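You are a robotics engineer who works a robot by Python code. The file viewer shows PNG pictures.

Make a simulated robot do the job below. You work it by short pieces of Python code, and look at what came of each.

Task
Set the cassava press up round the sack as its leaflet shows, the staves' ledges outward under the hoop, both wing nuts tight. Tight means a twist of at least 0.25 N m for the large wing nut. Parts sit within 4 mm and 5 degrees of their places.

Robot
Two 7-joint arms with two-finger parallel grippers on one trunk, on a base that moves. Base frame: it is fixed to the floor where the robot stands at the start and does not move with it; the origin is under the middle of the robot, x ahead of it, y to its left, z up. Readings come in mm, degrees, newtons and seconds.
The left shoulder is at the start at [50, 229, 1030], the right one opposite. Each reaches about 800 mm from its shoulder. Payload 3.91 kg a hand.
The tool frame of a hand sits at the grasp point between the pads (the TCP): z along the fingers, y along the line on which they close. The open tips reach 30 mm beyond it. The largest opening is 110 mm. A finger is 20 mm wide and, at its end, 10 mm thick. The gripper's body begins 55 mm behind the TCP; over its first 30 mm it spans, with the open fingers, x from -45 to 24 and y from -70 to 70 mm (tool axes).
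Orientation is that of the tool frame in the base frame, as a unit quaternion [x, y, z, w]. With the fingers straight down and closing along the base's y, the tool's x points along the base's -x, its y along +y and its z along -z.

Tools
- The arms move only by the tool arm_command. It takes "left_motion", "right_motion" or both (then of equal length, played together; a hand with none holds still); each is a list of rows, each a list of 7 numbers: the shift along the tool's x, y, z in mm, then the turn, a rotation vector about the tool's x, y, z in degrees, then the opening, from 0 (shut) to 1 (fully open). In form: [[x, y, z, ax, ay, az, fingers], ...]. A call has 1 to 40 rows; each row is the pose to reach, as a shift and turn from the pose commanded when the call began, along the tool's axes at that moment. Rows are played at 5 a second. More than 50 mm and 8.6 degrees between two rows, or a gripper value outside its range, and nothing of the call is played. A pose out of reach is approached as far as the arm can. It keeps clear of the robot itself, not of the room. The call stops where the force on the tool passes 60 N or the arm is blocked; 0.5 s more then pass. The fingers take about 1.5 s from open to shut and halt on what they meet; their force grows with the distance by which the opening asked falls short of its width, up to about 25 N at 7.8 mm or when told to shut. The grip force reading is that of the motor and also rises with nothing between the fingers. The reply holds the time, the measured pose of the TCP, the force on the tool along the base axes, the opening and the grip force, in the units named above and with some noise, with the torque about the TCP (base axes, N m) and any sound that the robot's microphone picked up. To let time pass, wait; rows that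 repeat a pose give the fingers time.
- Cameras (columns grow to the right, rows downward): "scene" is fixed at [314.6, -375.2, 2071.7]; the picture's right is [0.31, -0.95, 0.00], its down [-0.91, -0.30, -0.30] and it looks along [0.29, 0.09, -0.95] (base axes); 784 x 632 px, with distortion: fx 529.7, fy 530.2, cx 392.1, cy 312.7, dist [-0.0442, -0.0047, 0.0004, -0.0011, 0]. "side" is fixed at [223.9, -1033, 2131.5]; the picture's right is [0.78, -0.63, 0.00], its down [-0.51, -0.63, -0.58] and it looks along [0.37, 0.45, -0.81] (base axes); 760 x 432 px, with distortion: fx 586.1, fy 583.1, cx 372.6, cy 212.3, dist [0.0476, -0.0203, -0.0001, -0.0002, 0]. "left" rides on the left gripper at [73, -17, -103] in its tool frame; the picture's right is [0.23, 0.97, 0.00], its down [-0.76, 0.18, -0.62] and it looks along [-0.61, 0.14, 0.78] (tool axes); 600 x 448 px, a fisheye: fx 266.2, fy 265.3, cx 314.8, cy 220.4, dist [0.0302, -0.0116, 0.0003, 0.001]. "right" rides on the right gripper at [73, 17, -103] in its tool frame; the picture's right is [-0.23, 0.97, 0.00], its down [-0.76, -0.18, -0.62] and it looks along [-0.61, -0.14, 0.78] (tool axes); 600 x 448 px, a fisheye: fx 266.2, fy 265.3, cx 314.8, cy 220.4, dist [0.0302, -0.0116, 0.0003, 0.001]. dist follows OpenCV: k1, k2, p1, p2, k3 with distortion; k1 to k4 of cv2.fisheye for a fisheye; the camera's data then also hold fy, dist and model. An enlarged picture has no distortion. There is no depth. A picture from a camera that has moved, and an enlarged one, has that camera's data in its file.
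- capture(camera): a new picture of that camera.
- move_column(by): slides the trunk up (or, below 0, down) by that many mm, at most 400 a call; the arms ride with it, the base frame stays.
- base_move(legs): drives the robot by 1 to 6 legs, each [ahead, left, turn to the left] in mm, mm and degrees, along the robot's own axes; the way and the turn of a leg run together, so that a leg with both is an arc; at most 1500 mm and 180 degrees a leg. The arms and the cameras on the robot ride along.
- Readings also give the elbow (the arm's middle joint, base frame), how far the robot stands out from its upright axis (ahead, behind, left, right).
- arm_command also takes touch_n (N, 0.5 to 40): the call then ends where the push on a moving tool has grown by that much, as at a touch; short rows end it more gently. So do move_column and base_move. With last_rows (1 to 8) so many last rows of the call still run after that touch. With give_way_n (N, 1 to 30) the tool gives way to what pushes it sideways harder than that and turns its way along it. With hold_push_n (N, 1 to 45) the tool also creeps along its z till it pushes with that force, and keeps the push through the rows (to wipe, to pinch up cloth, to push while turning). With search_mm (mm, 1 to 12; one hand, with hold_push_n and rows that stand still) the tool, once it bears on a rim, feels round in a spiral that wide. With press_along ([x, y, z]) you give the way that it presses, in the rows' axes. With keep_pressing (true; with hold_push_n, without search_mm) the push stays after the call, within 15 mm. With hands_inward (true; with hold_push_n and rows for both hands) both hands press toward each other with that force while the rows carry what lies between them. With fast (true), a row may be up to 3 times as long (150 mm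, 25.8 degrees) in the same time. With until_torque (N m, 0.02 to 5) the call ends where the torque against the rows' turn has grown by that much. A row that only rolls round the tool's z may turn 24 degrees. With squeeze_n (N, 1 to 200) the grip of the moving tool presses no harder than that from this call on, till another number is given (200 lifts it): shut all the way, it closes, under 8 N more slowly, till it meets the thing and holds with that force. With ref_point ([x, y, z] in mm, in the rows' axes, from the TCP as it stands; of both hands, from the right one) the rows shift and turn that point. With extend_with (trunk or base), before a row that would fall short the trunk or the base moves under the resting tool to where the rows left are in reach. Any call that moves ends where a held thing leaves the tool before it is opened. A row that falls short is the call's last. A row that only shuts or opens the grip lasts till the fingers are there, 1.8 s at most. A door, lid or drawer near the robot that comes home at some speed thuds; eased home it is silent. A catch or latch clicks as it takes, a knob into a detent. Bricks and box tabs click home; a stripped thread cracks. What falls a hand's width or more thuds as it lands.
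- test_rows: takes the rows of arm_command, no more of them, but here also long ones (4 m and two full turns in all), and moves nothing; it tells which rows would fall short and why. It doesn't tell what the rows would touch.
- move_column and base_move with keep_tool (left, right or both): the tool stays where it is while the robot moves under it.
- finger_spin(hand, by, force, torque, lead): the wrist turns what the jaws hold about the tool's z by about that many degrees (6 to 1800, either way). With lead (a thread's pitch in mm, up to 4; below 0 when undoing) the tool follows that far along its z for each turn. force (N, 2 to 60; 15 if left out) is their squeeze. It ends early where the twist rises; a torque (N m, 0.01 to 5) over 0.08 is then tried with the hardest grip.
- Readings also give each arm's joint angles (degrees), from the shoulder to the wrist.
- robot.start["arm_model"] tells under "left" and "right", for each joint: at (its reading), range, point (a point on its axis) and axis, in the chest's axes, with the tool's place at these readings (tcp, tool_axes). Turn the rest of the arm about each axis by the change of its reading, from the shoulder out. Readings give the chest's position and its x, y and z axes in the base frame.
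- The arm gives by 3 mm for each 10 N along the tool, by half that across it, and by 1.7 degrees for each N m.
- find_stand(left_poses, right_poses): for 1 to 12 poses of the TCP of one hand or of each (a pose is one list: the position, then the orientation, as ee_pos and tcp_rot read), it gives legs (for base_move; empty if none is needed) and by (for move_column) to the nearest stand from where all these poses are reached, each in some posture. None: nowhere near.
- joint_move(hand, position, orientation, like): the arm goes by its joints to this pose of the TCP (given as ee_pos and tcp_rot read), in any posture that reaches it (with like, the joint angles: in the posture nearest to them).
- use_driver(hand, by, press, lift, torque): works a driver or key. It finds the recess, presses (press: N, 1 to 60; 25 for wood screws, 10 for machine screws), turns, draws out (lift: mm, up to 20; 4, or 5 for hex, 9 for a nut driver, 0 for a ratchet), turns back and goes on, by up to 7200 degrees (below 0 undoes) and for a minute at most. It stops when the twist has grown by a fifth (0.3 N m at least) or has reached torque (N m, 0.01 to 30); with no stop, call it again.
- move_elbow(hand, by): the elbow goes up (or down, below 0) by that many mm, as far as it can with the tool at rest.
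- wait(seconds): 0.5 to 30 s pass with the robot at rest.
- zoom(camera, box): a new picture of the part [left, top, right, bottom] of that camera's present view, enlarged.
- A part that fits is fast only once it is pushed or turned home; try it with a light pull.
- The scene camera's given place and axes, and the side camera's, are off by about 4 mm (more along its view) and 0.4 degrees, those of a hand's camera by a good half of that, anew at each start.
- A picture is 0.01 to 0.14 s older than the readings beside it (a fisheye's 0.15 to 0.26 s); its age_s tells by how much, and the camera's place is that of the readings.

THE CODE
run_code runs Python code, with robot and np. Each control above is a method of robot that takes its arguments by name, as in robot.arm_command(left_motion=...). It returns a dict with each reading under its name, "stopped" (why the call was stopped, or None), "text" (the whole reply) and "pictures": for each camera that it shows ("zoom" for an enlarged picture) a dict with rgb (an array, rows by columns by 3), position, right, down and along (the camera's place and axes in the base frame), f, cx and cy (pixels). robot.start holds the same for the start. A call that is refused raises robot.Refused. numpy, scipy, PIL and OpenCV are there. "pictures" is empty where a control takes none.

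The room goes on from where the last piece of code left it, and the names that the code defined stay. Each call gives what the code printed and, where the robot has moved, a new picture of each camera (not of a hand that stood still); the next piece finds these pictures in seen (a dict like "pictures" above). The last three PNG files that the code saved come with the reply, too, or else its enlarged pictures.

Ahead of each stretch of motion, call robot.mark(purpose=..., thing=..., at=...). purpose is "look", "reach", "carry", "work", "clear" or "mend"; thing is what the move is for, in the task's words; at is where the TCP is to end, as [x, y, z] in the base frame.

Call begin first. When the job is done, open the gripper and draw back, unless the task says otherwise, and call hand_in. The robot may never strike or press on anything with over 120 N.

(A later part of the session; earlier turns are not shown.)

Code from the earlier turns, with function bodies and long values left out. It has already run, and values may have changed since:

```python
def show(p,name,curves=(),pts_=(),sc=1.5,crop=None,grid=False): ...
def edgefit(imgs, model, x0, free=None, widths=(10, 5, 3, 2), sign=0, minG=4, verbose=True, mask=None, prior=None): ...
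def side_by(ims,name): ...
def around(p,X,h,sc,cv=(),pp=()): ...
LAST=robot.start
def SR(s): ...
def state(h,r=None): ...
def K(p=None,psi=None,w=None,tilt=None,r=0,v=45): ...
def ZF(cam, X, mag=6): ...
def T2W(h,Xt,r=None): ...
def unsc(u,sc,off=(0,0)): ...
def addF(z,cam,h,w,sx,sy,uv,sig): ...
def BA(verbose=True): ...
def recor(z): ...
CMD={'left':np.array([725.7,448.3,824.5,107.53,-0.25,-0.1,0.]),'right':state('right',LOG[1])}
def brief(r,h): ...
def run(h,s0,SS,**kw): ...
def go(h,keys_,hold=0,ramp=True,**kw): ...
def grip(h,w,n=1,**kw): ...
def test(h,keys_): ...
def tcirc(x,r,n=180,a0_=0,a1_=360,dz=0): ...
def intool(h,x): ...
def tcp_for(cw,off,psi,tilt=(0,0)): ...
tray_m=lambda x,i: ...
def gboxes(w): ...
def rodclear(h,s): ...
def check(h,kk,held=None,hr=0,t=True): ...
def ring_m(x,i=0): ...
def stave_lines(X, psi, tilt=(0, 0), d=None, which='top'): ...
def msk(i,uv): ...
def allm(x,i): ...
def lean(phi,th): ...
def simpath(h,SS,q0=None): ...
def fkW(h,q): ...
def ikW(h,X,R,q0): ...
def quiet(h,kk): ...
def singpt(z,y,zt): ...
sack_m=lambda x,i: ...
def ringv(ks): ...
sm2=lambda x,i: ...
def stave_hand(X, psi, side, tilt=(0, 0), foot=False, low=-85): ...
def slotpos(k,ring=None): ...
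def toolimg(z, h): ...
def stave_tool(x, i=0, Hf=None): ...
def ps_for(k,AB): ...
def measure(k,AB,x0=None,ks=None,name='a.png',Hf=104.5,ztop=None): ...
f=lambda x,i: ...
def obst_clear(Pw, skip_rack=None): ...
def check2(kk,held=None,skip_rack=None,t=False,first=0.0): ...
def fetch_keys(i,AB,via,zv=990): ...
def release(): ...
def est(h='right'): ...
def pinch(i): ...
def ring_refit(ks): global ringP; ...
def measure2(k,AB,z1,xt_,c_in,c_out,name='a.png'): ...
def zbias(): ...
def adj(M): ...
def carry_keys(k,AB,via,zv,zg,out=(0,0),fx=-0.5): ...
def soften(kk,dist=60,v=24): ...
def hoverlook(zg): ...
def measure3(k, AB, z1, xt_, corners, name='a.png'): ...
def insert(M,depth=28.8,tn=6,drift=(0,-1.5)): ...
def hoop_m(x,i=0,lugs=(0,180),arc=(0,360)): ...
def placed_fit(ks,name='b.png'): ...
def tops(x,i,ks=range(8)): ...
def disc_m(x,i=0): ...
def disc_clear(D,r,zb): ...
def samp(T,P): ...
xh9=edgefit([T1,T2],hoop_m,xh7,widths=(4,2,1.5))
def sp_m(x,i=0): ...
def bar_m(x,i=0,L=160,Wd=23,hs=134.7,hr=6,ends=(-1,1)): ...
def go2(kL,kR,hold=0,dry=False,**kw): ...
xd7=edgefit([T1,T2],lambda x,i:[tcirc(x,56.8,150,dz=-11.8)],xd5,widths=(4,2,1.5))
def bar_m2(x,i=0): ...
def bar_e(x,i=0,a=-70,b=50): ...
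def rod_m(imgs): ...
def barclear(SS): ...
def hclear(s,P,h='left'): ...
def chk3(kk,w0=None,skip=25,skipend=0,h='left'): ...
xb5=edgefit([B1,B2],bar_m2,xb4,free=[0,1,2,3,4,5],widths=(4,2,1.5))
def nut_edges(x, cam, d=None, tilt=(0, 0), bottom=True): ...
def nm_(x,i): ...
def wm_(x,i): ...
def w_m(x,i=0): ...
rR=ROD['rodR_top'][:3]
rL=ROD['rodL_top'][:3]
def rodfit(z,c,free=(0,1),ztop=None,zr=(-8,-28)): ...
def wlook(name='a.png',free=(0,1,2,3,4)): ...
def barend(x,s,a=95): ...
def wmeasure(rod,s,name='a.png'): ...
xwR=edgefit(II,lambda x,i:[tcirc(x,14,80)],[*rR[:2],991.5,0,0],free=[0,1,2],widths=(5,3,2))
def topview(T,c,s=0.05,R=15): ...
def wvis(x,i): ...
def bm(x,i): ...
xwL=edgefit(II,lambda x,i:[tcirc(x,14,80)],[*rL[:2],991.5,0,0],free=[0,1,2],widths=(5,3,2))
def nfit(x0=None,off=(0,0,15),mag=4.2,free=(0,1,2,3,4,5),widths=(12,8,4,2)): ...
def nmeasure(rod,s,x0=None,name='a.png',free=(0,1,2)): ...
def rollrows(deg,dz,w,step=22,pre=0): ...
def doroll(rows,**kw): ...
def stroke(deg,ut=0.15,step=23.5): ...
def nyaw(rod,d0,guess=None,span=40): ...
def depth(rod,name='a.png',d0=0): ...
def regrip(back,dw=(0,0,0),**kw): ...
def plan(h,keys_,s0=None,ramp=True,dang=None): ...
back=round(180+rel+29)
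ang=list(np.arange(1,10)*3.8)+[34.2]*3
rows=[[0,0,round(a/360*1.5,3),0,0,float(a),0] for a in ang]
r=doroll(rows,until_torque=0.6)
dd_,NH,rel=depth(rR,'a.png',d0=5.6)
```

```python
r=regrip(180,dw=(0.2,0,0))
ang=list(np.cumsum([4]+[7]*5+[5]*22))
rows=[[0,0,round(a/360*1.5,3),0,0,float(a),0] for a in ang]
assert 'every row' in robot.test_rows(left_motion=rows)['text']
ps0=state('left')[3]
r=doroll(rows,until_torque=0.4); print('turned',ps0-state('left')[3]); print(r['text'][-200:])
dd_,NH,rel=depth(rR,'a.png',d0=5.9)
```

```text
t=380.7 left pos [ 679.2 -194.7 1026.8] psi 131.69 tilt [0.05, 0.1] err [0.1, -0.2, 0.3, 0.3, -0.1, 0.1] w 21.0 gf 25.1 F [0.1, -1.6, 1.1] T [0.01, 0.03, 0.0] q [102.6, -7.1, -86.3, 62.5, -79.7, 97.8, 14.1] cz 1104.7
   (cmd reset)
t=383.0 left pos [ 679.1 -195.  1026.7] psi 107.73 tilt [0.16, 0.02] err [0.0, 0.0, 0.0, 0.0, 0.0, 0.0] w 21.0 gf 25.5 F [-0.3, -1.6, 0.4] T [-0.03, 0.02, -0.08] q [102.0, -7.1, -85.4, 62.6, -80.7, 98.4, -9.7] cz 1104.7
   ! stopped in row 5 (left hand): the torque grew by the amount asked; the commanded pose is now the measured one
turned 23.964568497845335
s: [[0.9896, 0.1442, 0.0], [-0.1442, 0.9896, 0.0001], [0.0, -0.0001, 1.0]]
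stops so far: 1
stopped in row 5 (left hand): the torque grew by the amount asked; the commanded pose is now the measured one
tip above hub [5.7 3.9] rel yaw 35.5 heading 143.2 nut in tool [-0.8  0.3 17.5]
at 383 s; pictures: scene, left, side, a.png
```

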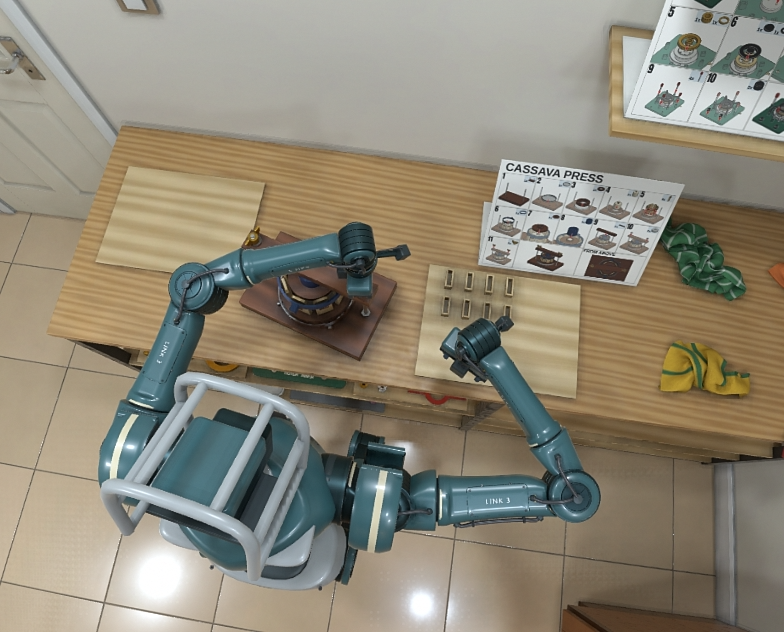

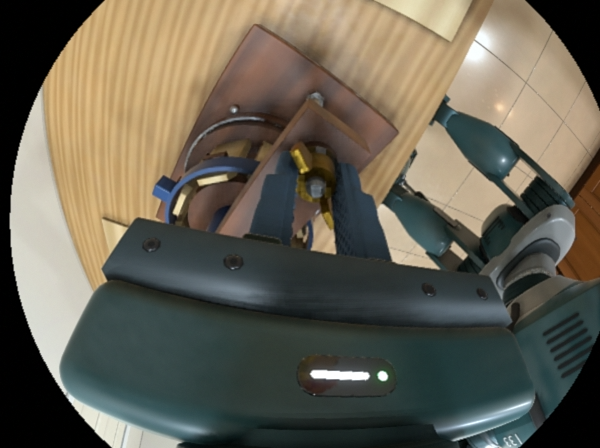

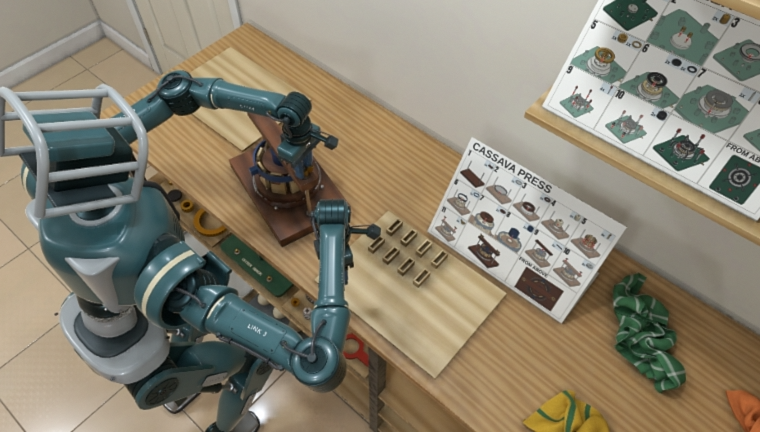

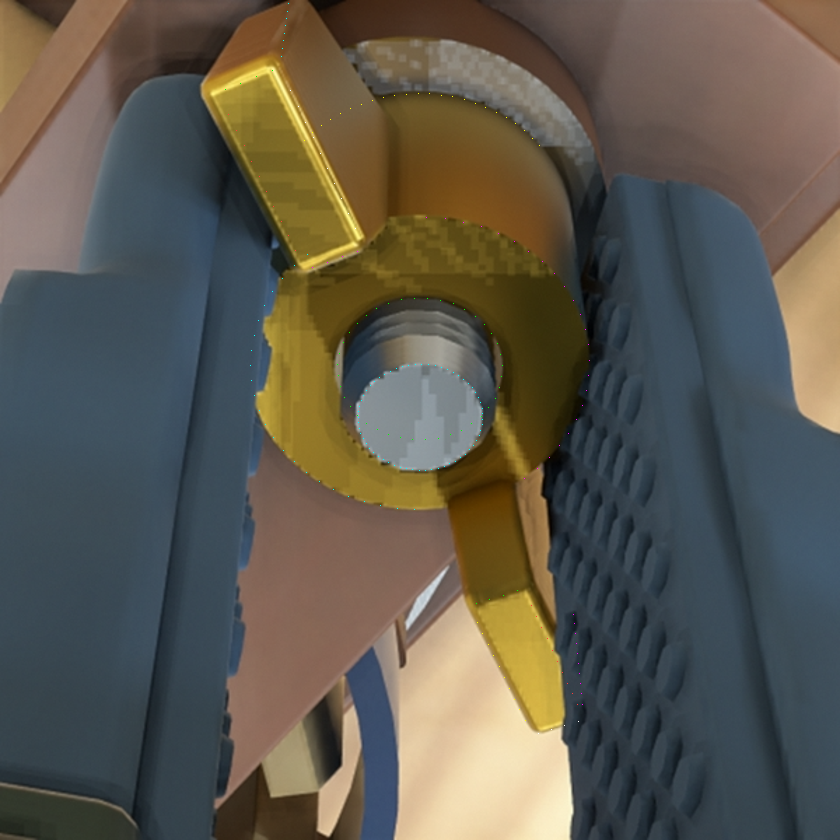

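```python
ang=[2,4,6,8,10,10,10,10]
rows=[[0,0,round(a/360*1.5,3),0,0,float(a),0] for a in ang]
ps0=state('left')[3]
r=doroll(rows,until_torque=0.7); print('turned',ps0-state('left')[3]); print(r['text'][-120:])
print([robot.capture(camera='left').get('left_ft_torque') for _ in range(3)])
dd_,NH,rel=depth(rR,None,d0=5.9)
```

```text
t=385.5 left pos [ 679.  -194.7 1026.6] psi 98.51 tilt [0.24, 0.1] err [-0.1, 0.3, -0.1, 0.8, 0.1, 0.1] w 21.1 gf 24.9 F [1.0, 0.6, -0.1] T [0.06, 0.24, 0.36] q [101.8, -7.1, -85.1, 62.7, -81.1, 98.6, -18.9] cz 1104.7
turned 9.214632391893957
on: [206.3, -160.6, 1104.7]
chest axes: [[0.9895, 0.1442, 0.0], [-0.1442, 0.9895, 0.0], [0.0, 0.0, 1.0]]
stops so far: 1
[None, None, None]
tip above hub [5.7 4. ] rel yaw 37.5 heading 136.0 nut in tool [-0.5  0.2 17.4]
at 386 s; pictures: scene, left, side, 766_zoom.png, 767_zoom.png
```

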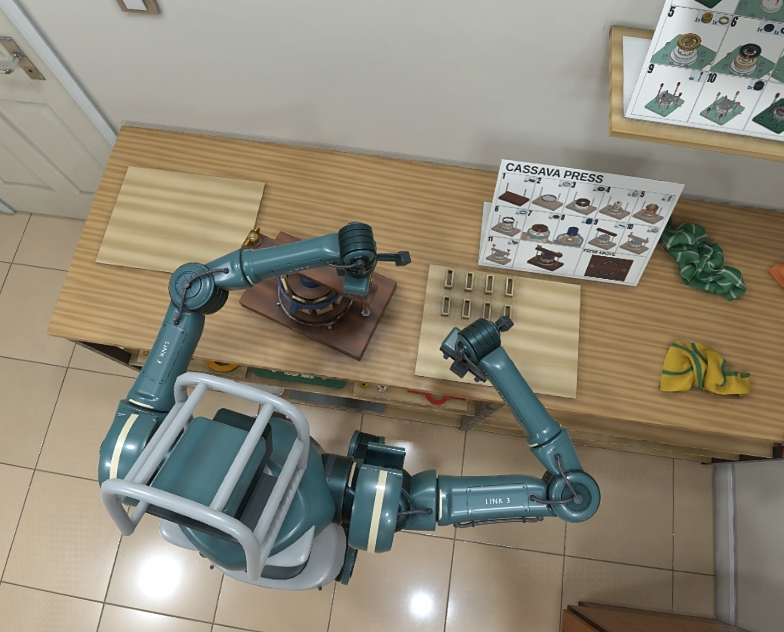

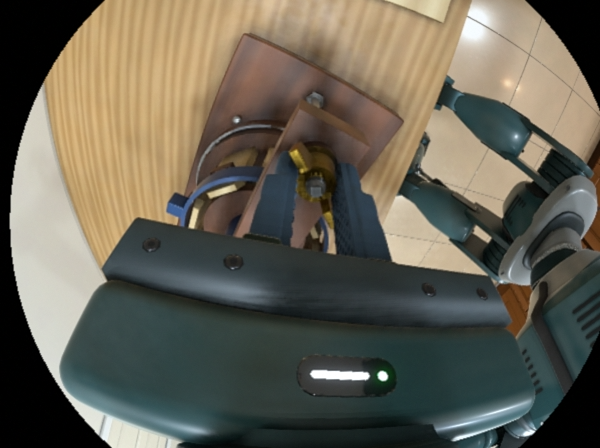

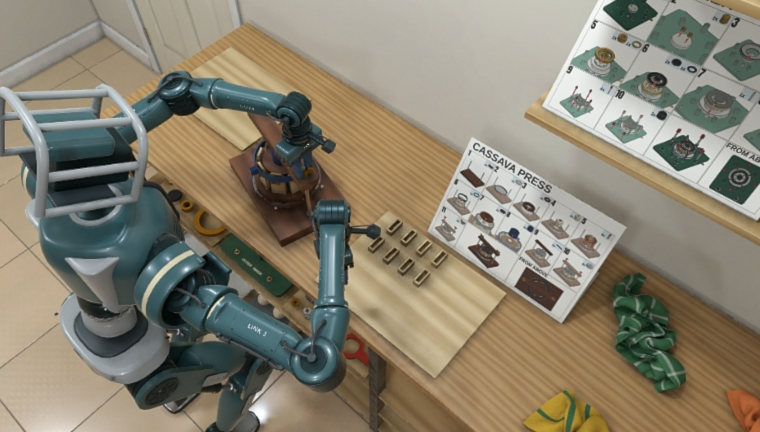

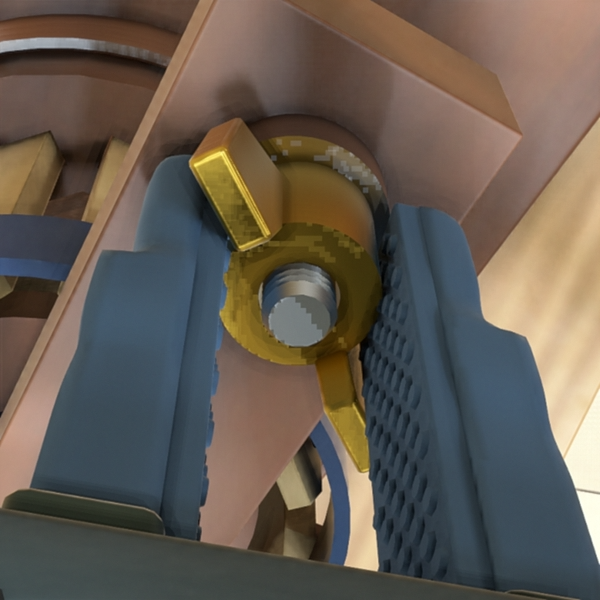

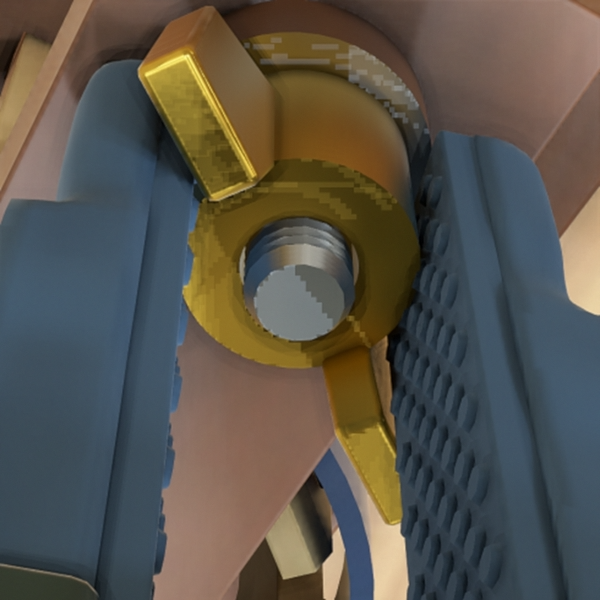

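```python
xnR_head=NH
DANG=21
p=CMD['left'][:3].copy(); CMD['left'][3]=state('left')[3]; gL=np.array([*rL[:2],1027.0]); psL=310.5
kk=[K(p+[0,0,40],psi=103,r=12,v=25),K(gL+[0,0,40],psi=psL-3,w=46,r=12,v=32),K(gL,psi=psL,v=16)]
assert chk3(kk,w0=44,skip=15,skipend=15)
robot.mark(purpose='clear',thing='wing nut',at=list(p+[0,0,40]))
r=grip('left',44)
robot.mark(purpose='reach',thing='wing nut',at=list(gL))
r=go('left',kk,hold=3,fast=True); DANG=8.2
PJ=state('left')[3]-LAST['left_joint angles'][6]
dd_,NH,rel=depth(rL,'a.png',d0=5.1)
II=[ZF('scene',rR),ZF('side',rR)]
xnR=edgefit(II,lambda x,i:nut_edges(x,II[i]['position']),[*rR[:2],1009.5,xnR_head],widths=(5,3,2))
side_by([around(T,rR-[0,0,15],90,4,nut_edges(xnR,T['position'])) for T in II],'b.png')
```

```text
bar 50.4 box 3 [ 711.   58. 1065.  296.] | rod 21.1 box 3 [ 682. -171. 1066.  121.] | hoop 104.5 box 4 [ 711.   58. 1065.  296.] | 15 every row is in reach
t=386.3 left pos [ 679.  -194.7 1026.7] psi 97.87 tilt [0.15, 0.17] err [-0.1, 0.3, 0.0, -0.6, -0.0, 0.1] w 44.1 gf 0.1 F [-0.6, 0.9, 0.2] T [0.0, -0.02, 0.0] q [101.8, -7.1, -85.1, 62.7, -81.1, 98.6, -19.4] cz 1104.7
t=390.0 left pos [ 717.2   75.  1026. ] psi 309.69 tilt [-0.06, 0.15] err [4.4, 1.5, -1.0, -0.8, -0.1, 0.2] w 45.0 gf 0.1 F [0.3, 0.3, -1.6] T [-0.01, 0.04, -0.03] q [108.9, 28.3, -100.3, 75.0, -73.6, 93.4, 167.1] cz 1104.7
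tip above hub [5.1 4. ] rel yaw 39.0 heading 168.7 nut in tool [ 1.9 -3.9 15.8]
fit [678.53, -193.82, 1009.32, 136.42] n 337 inl 0.84 med 0.24
at 390 s; pictures: scene, left, side, a.png, b.png
```

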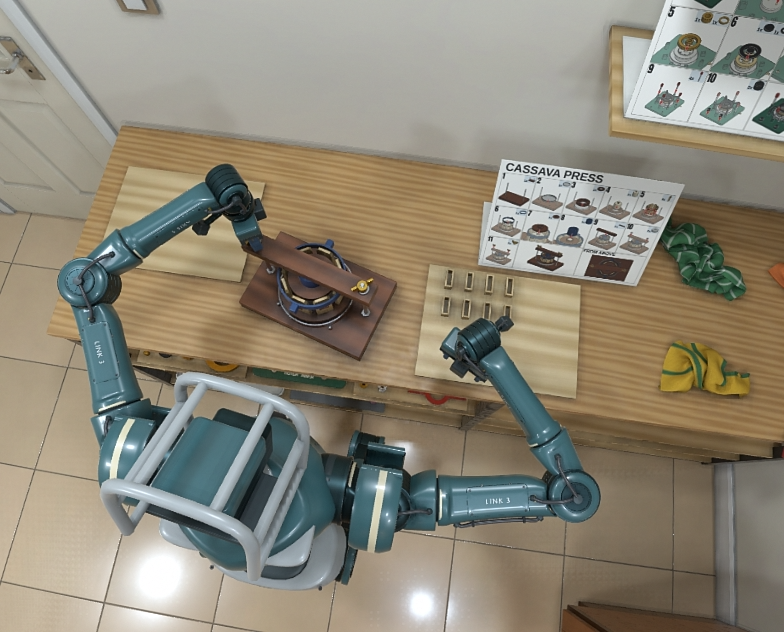

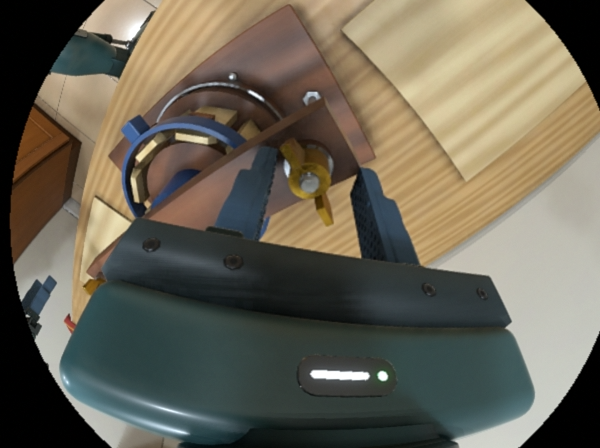

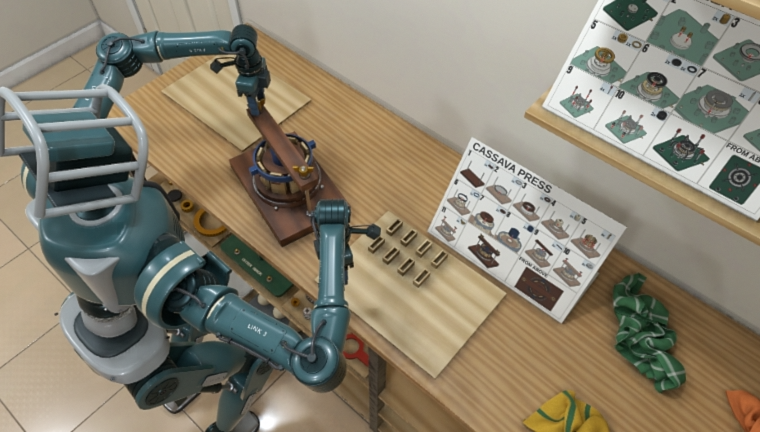

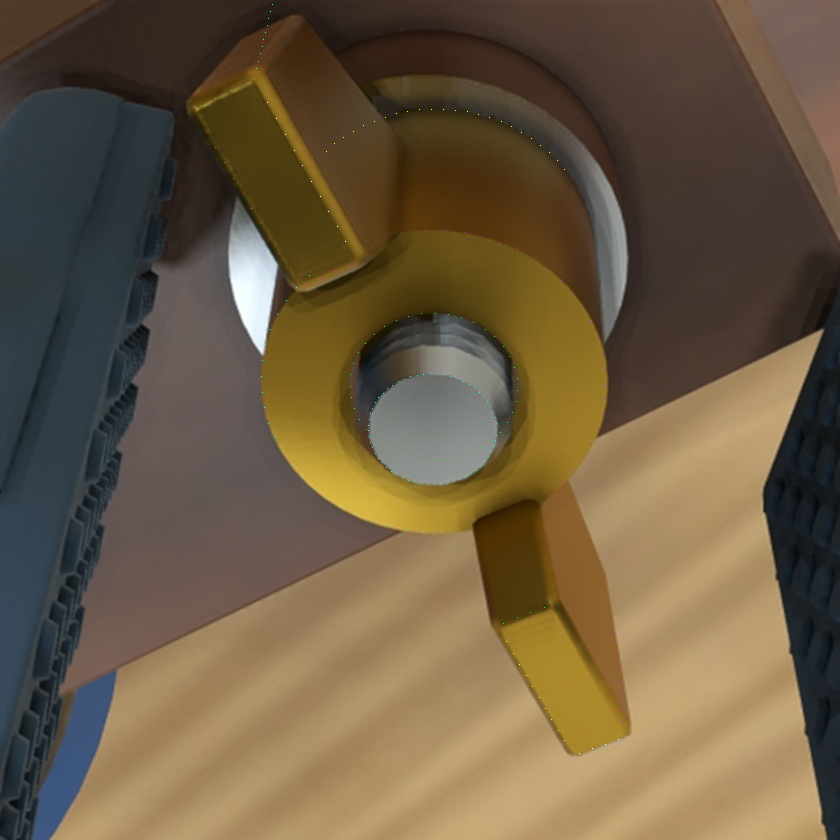

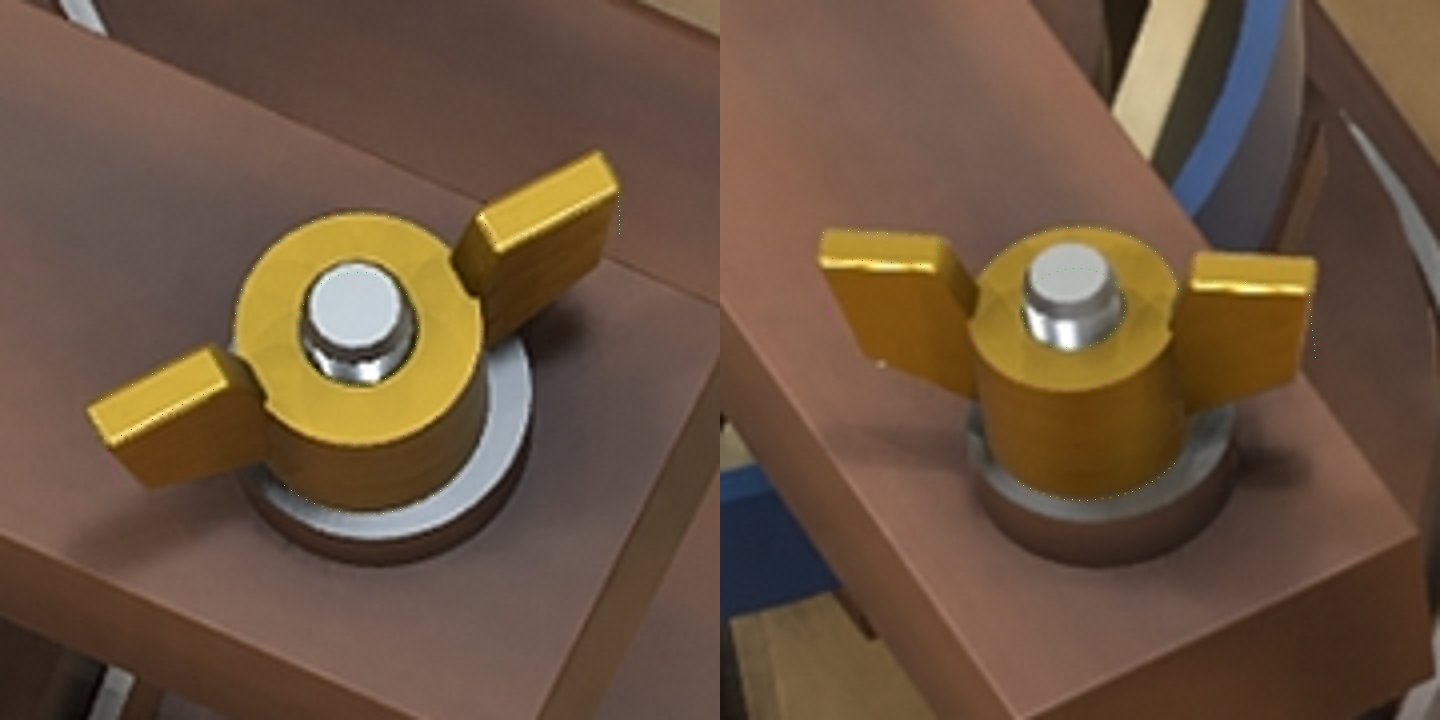

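```python
CMD['left'][:4]=state('left')[:4]
dw=T2W('left',[1.9,-3.9,0])-T2W('left',[0,0,0]); print(dw)
p=CMD['left'][:3].copy()
s=CMD['left'].copy(); S1=s.copy(); S1[:3]+=dw*[0.92,0.92,0]+[0,0,0.6]; S1[6]=38/110; S0=(s+S1)/2; S2=S1.copy(); S2[6]=0
r=run('left',s,np.array([S0,S1,S2]))
dd_,NH,rel=depth(rL,None,d0=5.1)
assert np.hypot(*r['left_force'][:2])<9
robot.mark(purpose='work',thing='wing nut',at=[rL[0],rL[1],1026])
ang=np.cumsum([10]+[20]*5+[14,10]+[7]*5+[4]*20); print(ang[-1],len(ang))
rows=[[0,0,round(a/360*1.5,3),0,0,float(a),0] for a in ang]
assert 'every row' in robot.test_rows(left_motion=rows)['text']
ps0=state('left')[3]
r=doroll(rows,until_torque=0.4); print('turned',ps0-state('left')[3])
dd_,NH,rel=depth(rL,'a.png',d0=5.8)
```

```text
[-4.2 -1.   0. ]
t=391.5 left pos [ 713.4   73.5 1027.7] psi 309.95 tilt [0.05, 0.1] err [0.1, -0.6, 1.1, 0.3, 0.0, 0.1] w 21.3 gf 24.9 F [1.6, 2.1, -0.2] T [0.03, 0.0, 0.15] q [109.2, 28.9, -100.2, 76.4, -73.6, 93.3, 168.2] cz 1104.7
tip above hub [5.1 4. ] rel yaw 38.0 heading 167.9 nut in tool [-0.4  0.2 17.5]
249 33
   (cmd reset)
t=393.9 left pos [ 713.1   73.1 1027.4] psi 225.80 tilt [0.21, 0.09] err [0.0, 0.0, 0.0, 0.0, 0.0, 0.0] w 20.9 gf 24.7 F [-0.9, -0.7, -0.4] T [-0.03, 0.03, -0.04] q [105.1, 29.3, -93.6, 76.5, -78.1, 97.0, 85.0] cz 1104.7
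   ! stopped in row 6 (left hand): the torque grew by the amount asked; the commanded pose is now the measured one
turned 84.15026036265917
tip above hub [5.5 4. ] rel yaw 34.50000000000003 heading 80.3 nut in tool [ 0.   0.3 17.9]
at 394 s; pictures: scene, left, side, a.png
```

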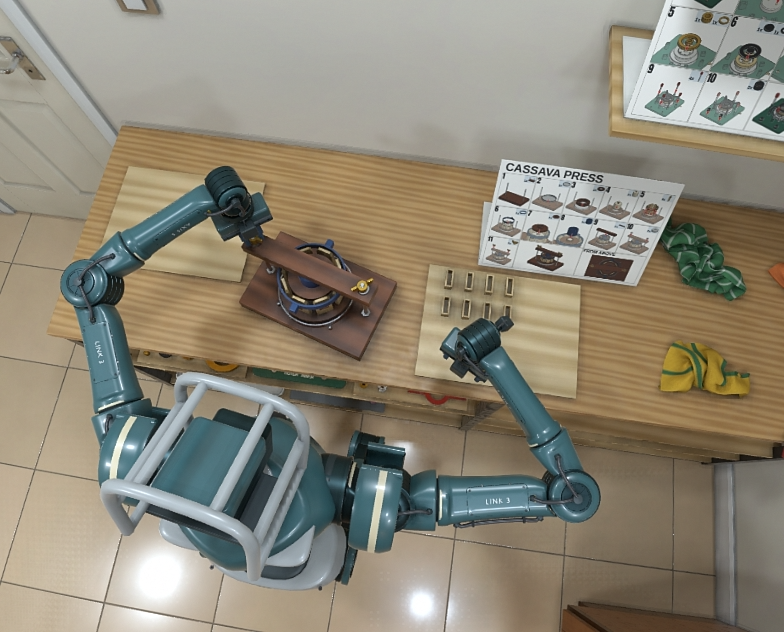

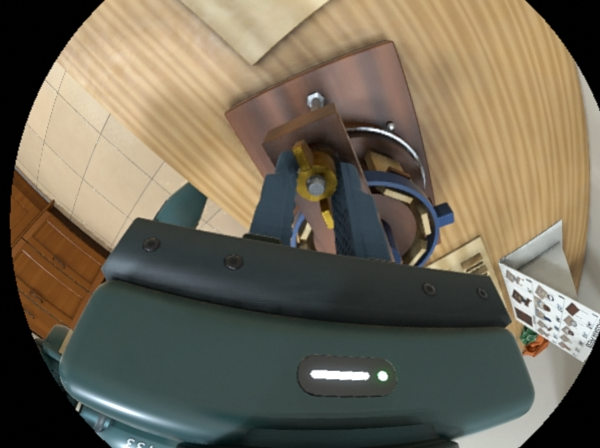

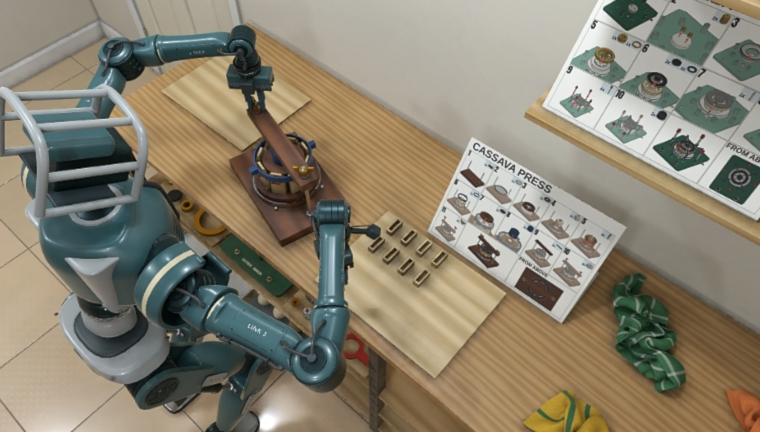

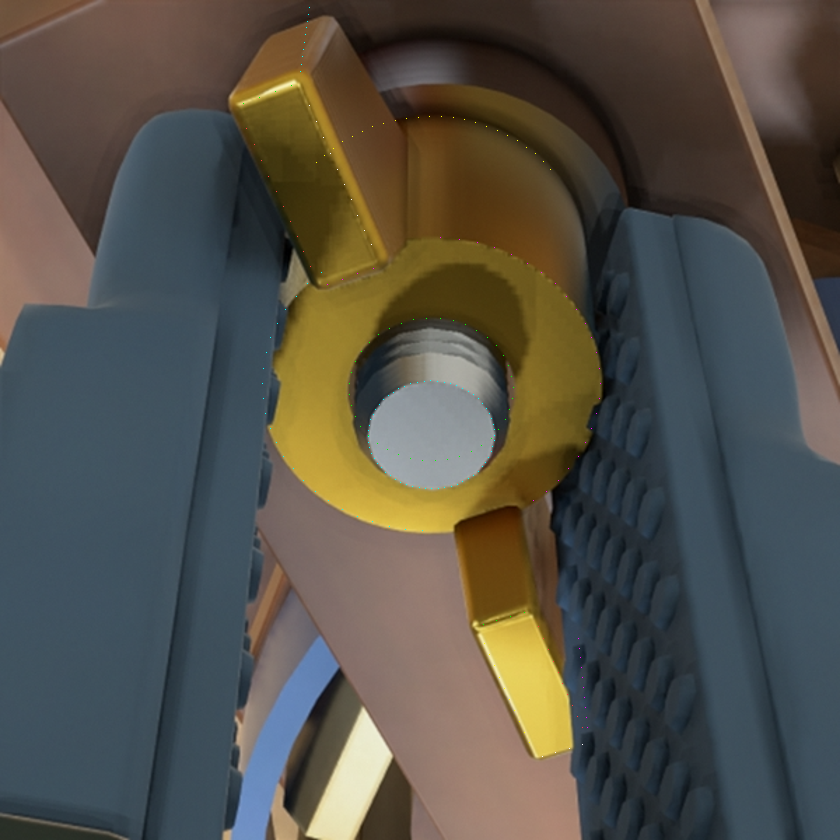

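```python
ang=[1,2,3,4,4,4,4]
rows=[[0,0,round(a/360*1.5,3),0,0,float(a),0] for a in ang]
ps0=state('left')[3]; h0=NH
r=doroll(rows,until_torque=0.75); print('turned',ps0-state('left')[3])
dd_,NH,rel=depth(rL,'a.png',d0=5.5); print('nut turned',h0-NH)
II=[ZF('scene',rR),ZF('side',rR)]
x=edgefit(II,lambda x,i:nut_edges(x,II[i]['position']),xnR,widths=(5,3,2)); print(x-xnR)
```

```text
t=395.7 left pos [ 713.4   73.4 1027.4] psi 222.82 tilt [0.11, 0.04] err [0.3, 0.3, 0.0, 1.0, -0.1, -0.0] w 21.0 gf 25.3 F [0.1, 1.3, -0.2] T [-0.1, -0.01, 0.25] q [105.0, 29.4, -93.4, 76.5, -78.3, 97.0, 82.0] cz 1104.7
turned 2.9797021633415284
tip above hub [5.5 4. ] rel yaw 36.99999999999997 heading 79.8 nut in tool [-0.2  0.1 17.6]
nut turned 0.4797021633415852
fit [678.5, -193.82, 1009.36, 136.41] n 339 inl 0.86 med 0.24
[-0. -0.  0. -0.]
at 396 s; pictures: scene, left, side, a.png
```

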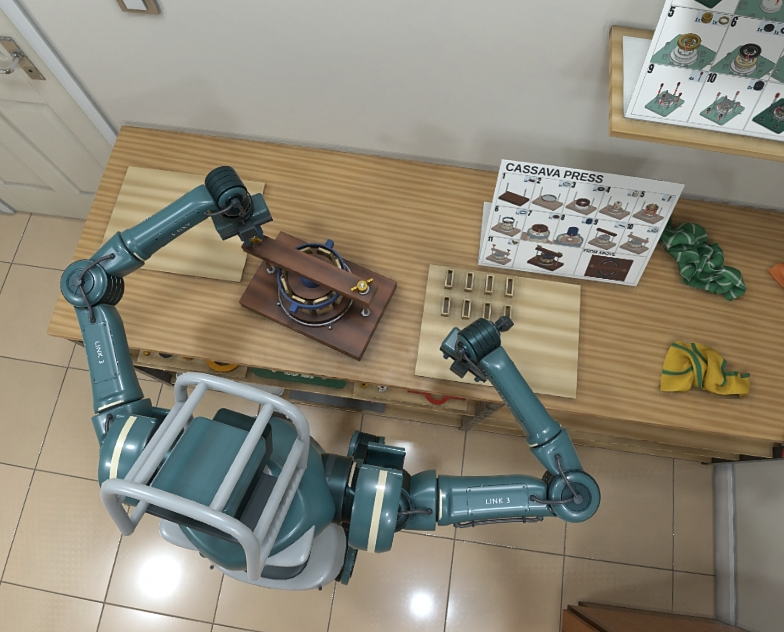

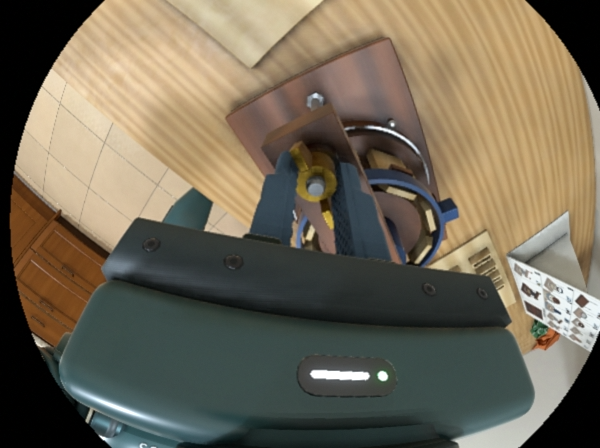

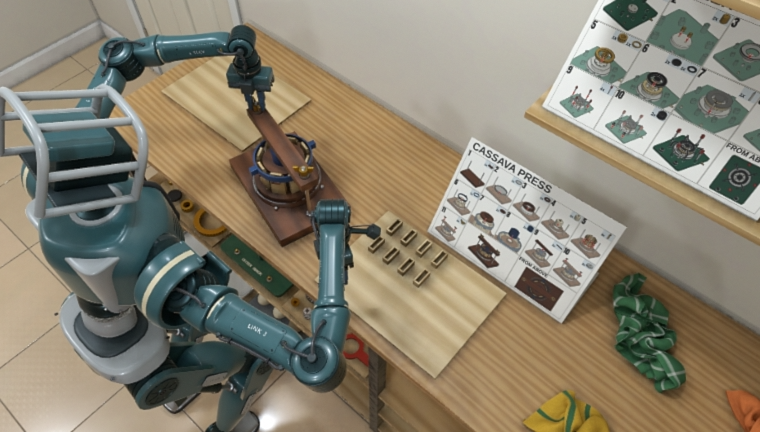

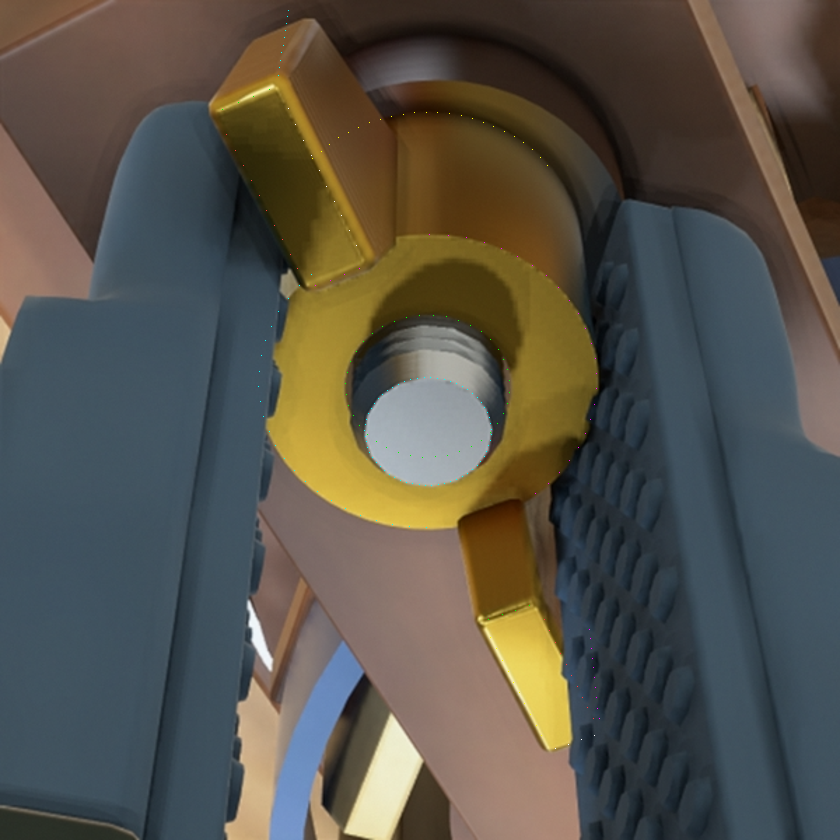

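```python
ang=[1.5,3,4.5,6,7,7,7,7]
rows=[[0,0,round(a/360*1.5,3),0,0,float(a),0] for a in ang]
ps0=state('left')[3]; h0=NH
r=doroll(rows,until_torque=0.5); print('turned',ps0-state('left')[3])
dd_,NH,rel=depth(rL,'a.png',d0=5.5); print('nut turned',h0-NH)
```

```text
t=398.2 left pos [ 713.4   73.4 1027.4] psi 216.36 tilt [0.11, 0.04] err [0.3, 0.3, 0.0, 1.6, -0.1, -0.1] w 21.1 gf 25.3 F [-0.3, 0.7, 0.4] T [0.08, -0.02, 0.53] q [104.7, 29.4, -92.9, 76.5, -78.6, 97.2, 75.5] cz 1104.7
turned 6.452941934520311
tip above hub [5.5 4. ] rel yaw 38.5 heading 74.9 nut in tool [-0.3  0.2 17.6]
nut turned 4.9529419345202825
at 398 s; pictures: scene, left, side, a.png
```

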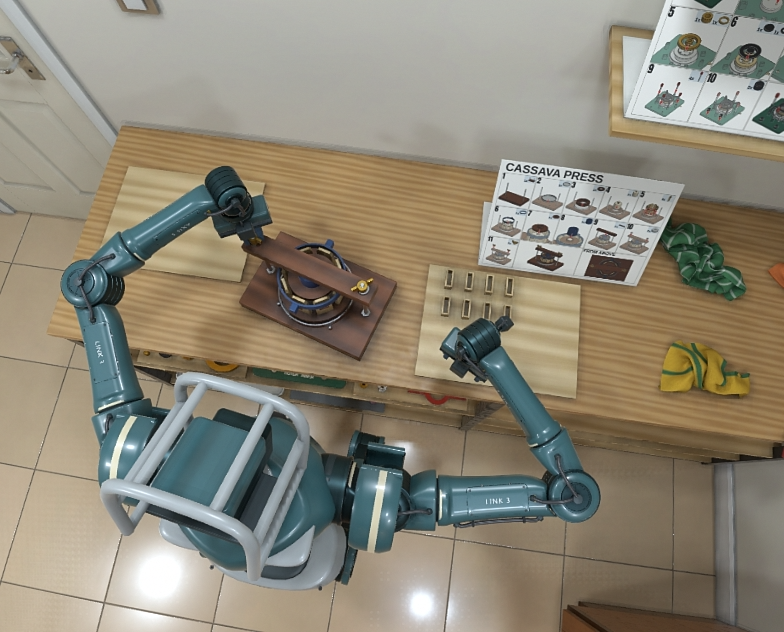

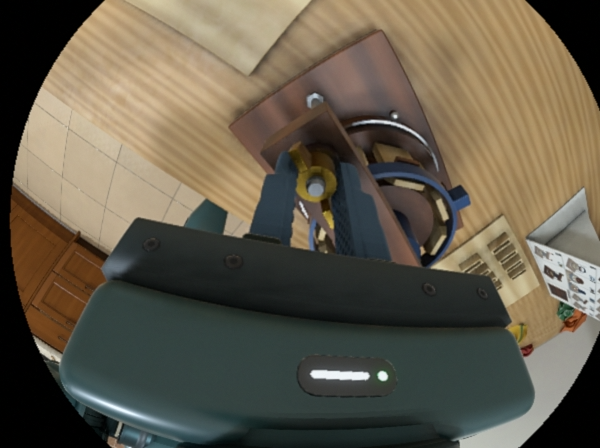

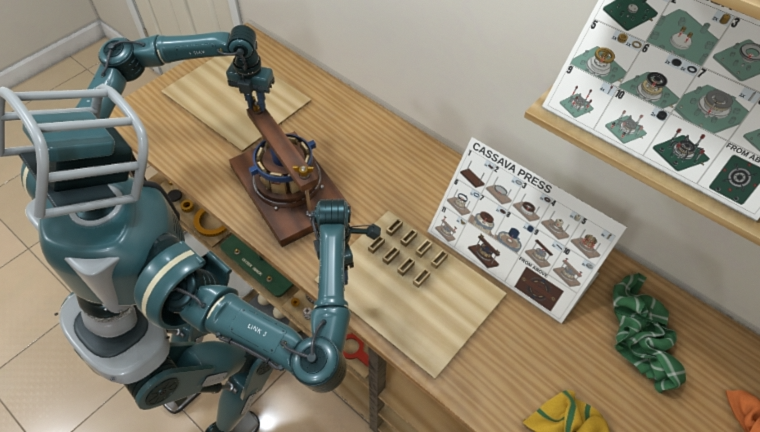

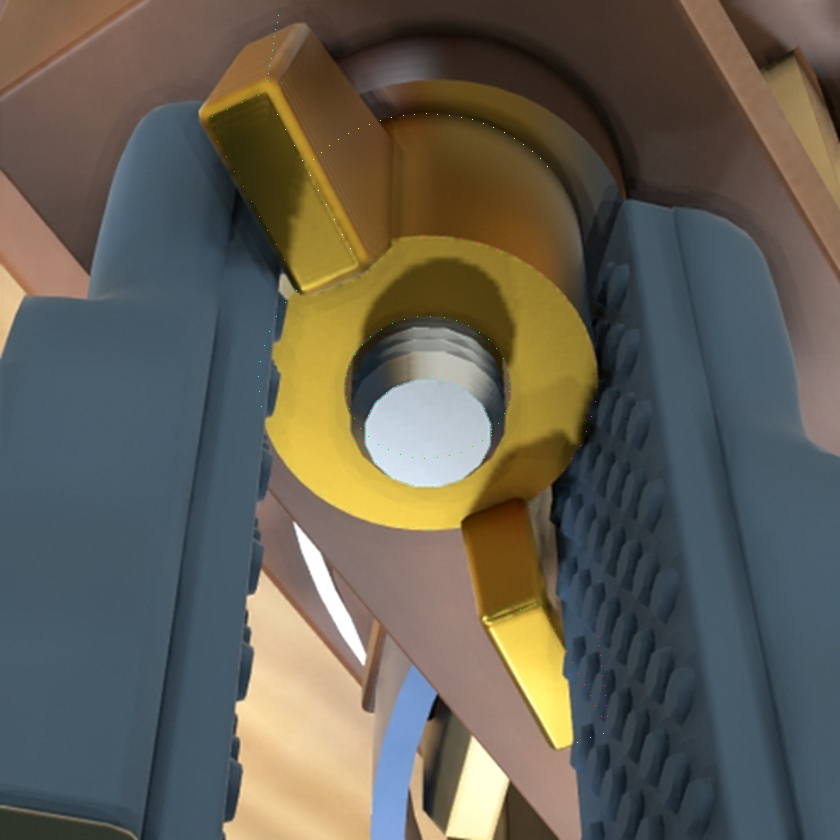

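```python
CMD['left'][:4]=state('left')[:4]; p=CMD['left'][:3].copy()
kk=[K(p+[0,0,44],r=14,v=25),K([600,235,1072],psi=190,w=70,v=40)]
assert chk3(kk,w0=46,skip=15)
robot.mark(purpose='clear',thing='wing nut',at=[600,235,1072])
r=grip('left',46)
r=go('left',kk,hold=1)
F1=ZF('scene',[695,-60,910],3.3);F2=ZF('side',[695,-60,910],4)
side_by([show(F1,None,sc=1.2),show(F2,None,sc=1.35,crop=(80,0,680,432))],'a.png')
xbF=edgefit([F1,F2],bar_m2,xb5,free=[0,1,2,3,4,5],widths=(4,2,1.5))
for nm,rod,hd,xw0 in(('L',rL,75,xwL),('R',rR,136.4,xwR)):
    II=[ZF('scene',rod),ZF('side',rod)]
    x=edgefit(II,lambda x,i:nut_edges(x,II[i]['position']),[*rod[:2],1009.6,hd],widths=(5,3,2)); print(nm,'nut',x[:3]-rod)
T1=ZF('scene',[695,-59,900]);T2=ZF('side',[695,-59,900])
xhF=edgefit([T1,T2],hoop_m,xh9,widths=(3,2,1.5))
xdF=edgefit([T1,T2],lambda x,i:[tcirc(x,56.8,60,140,210,dz=-11.8),tcirc(x,56.8,60,-50,20,dz=-11.8)],xd7,free=[0,1,2],widths=(3,2,1.5))
side_by([around(T,[695,-59,890],215,2,hoop_m(xhF)) for T in (T1,T2)],'b.png')
```

```text
bar 54.4 box 3 [ 702.   90. 1069.  214.] | rod 23.4 box 3 [ 702.   90. 1069.  214.] | hoop 112.1 box 3 [ 702.   90. 1069.  214.] | 8 every row is in reach
t=399.0 left pos [ 713.5   73.4 1027.4] psi 215.38 tilt [0.14, -0.07] err [0.1, 0.0, 0.0, -1.0, -0.1, -0.2] w 46.0 gf 0.1 F [-0.7, -0.8, -0.3] T [0.02, 0.0, 0.03] q [104.7, 29.4, -92.9, 76.5, -78.6, 97.3, 74.5] cz 1104.7
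t=401.4 left pos [ 601.4  237.2 1071.7] psi 188.95 tilt [-0.23, -0.02] err [1.4, 2.2, -0.3, -1.1, -0.2, -0.0] w 70.4 gf 0.1 F [-0.6, -0.1, 1.0] T [0.0, 0.01, 0.0] q [111.1, 60.4, -89.7, 94.7, -77.6, 107.4, 37.0] cz 1104.7
fit [695.7, -60.22, 982.76, 0.15, 0.22, 82.97, 159.61, 23.89, 134.68] n 327 inl 0.94 med 0.24
fit [712.86, 73.61, 1009.8, 73.49] n 342 inl 0.73 med 0.36
L nut [ 0.   0.1 -5.5]
fit [678.5, -193.83, 1009.37, 136.44] n 340 inl 0.85 med 0.24
R nut [-0.1 -0.1 -5.8]
fit [695.62, -60.04, 930.7, 0.17, -0.01, -7.44] n 474 inl 0.96 med 0.24
fit [696.44, -59.44, 930.03, 0.03, -0.09] n 225 inl 0.98 med 0.25
at 401 s; pictures: scene, left, side, a.png, b.png
```

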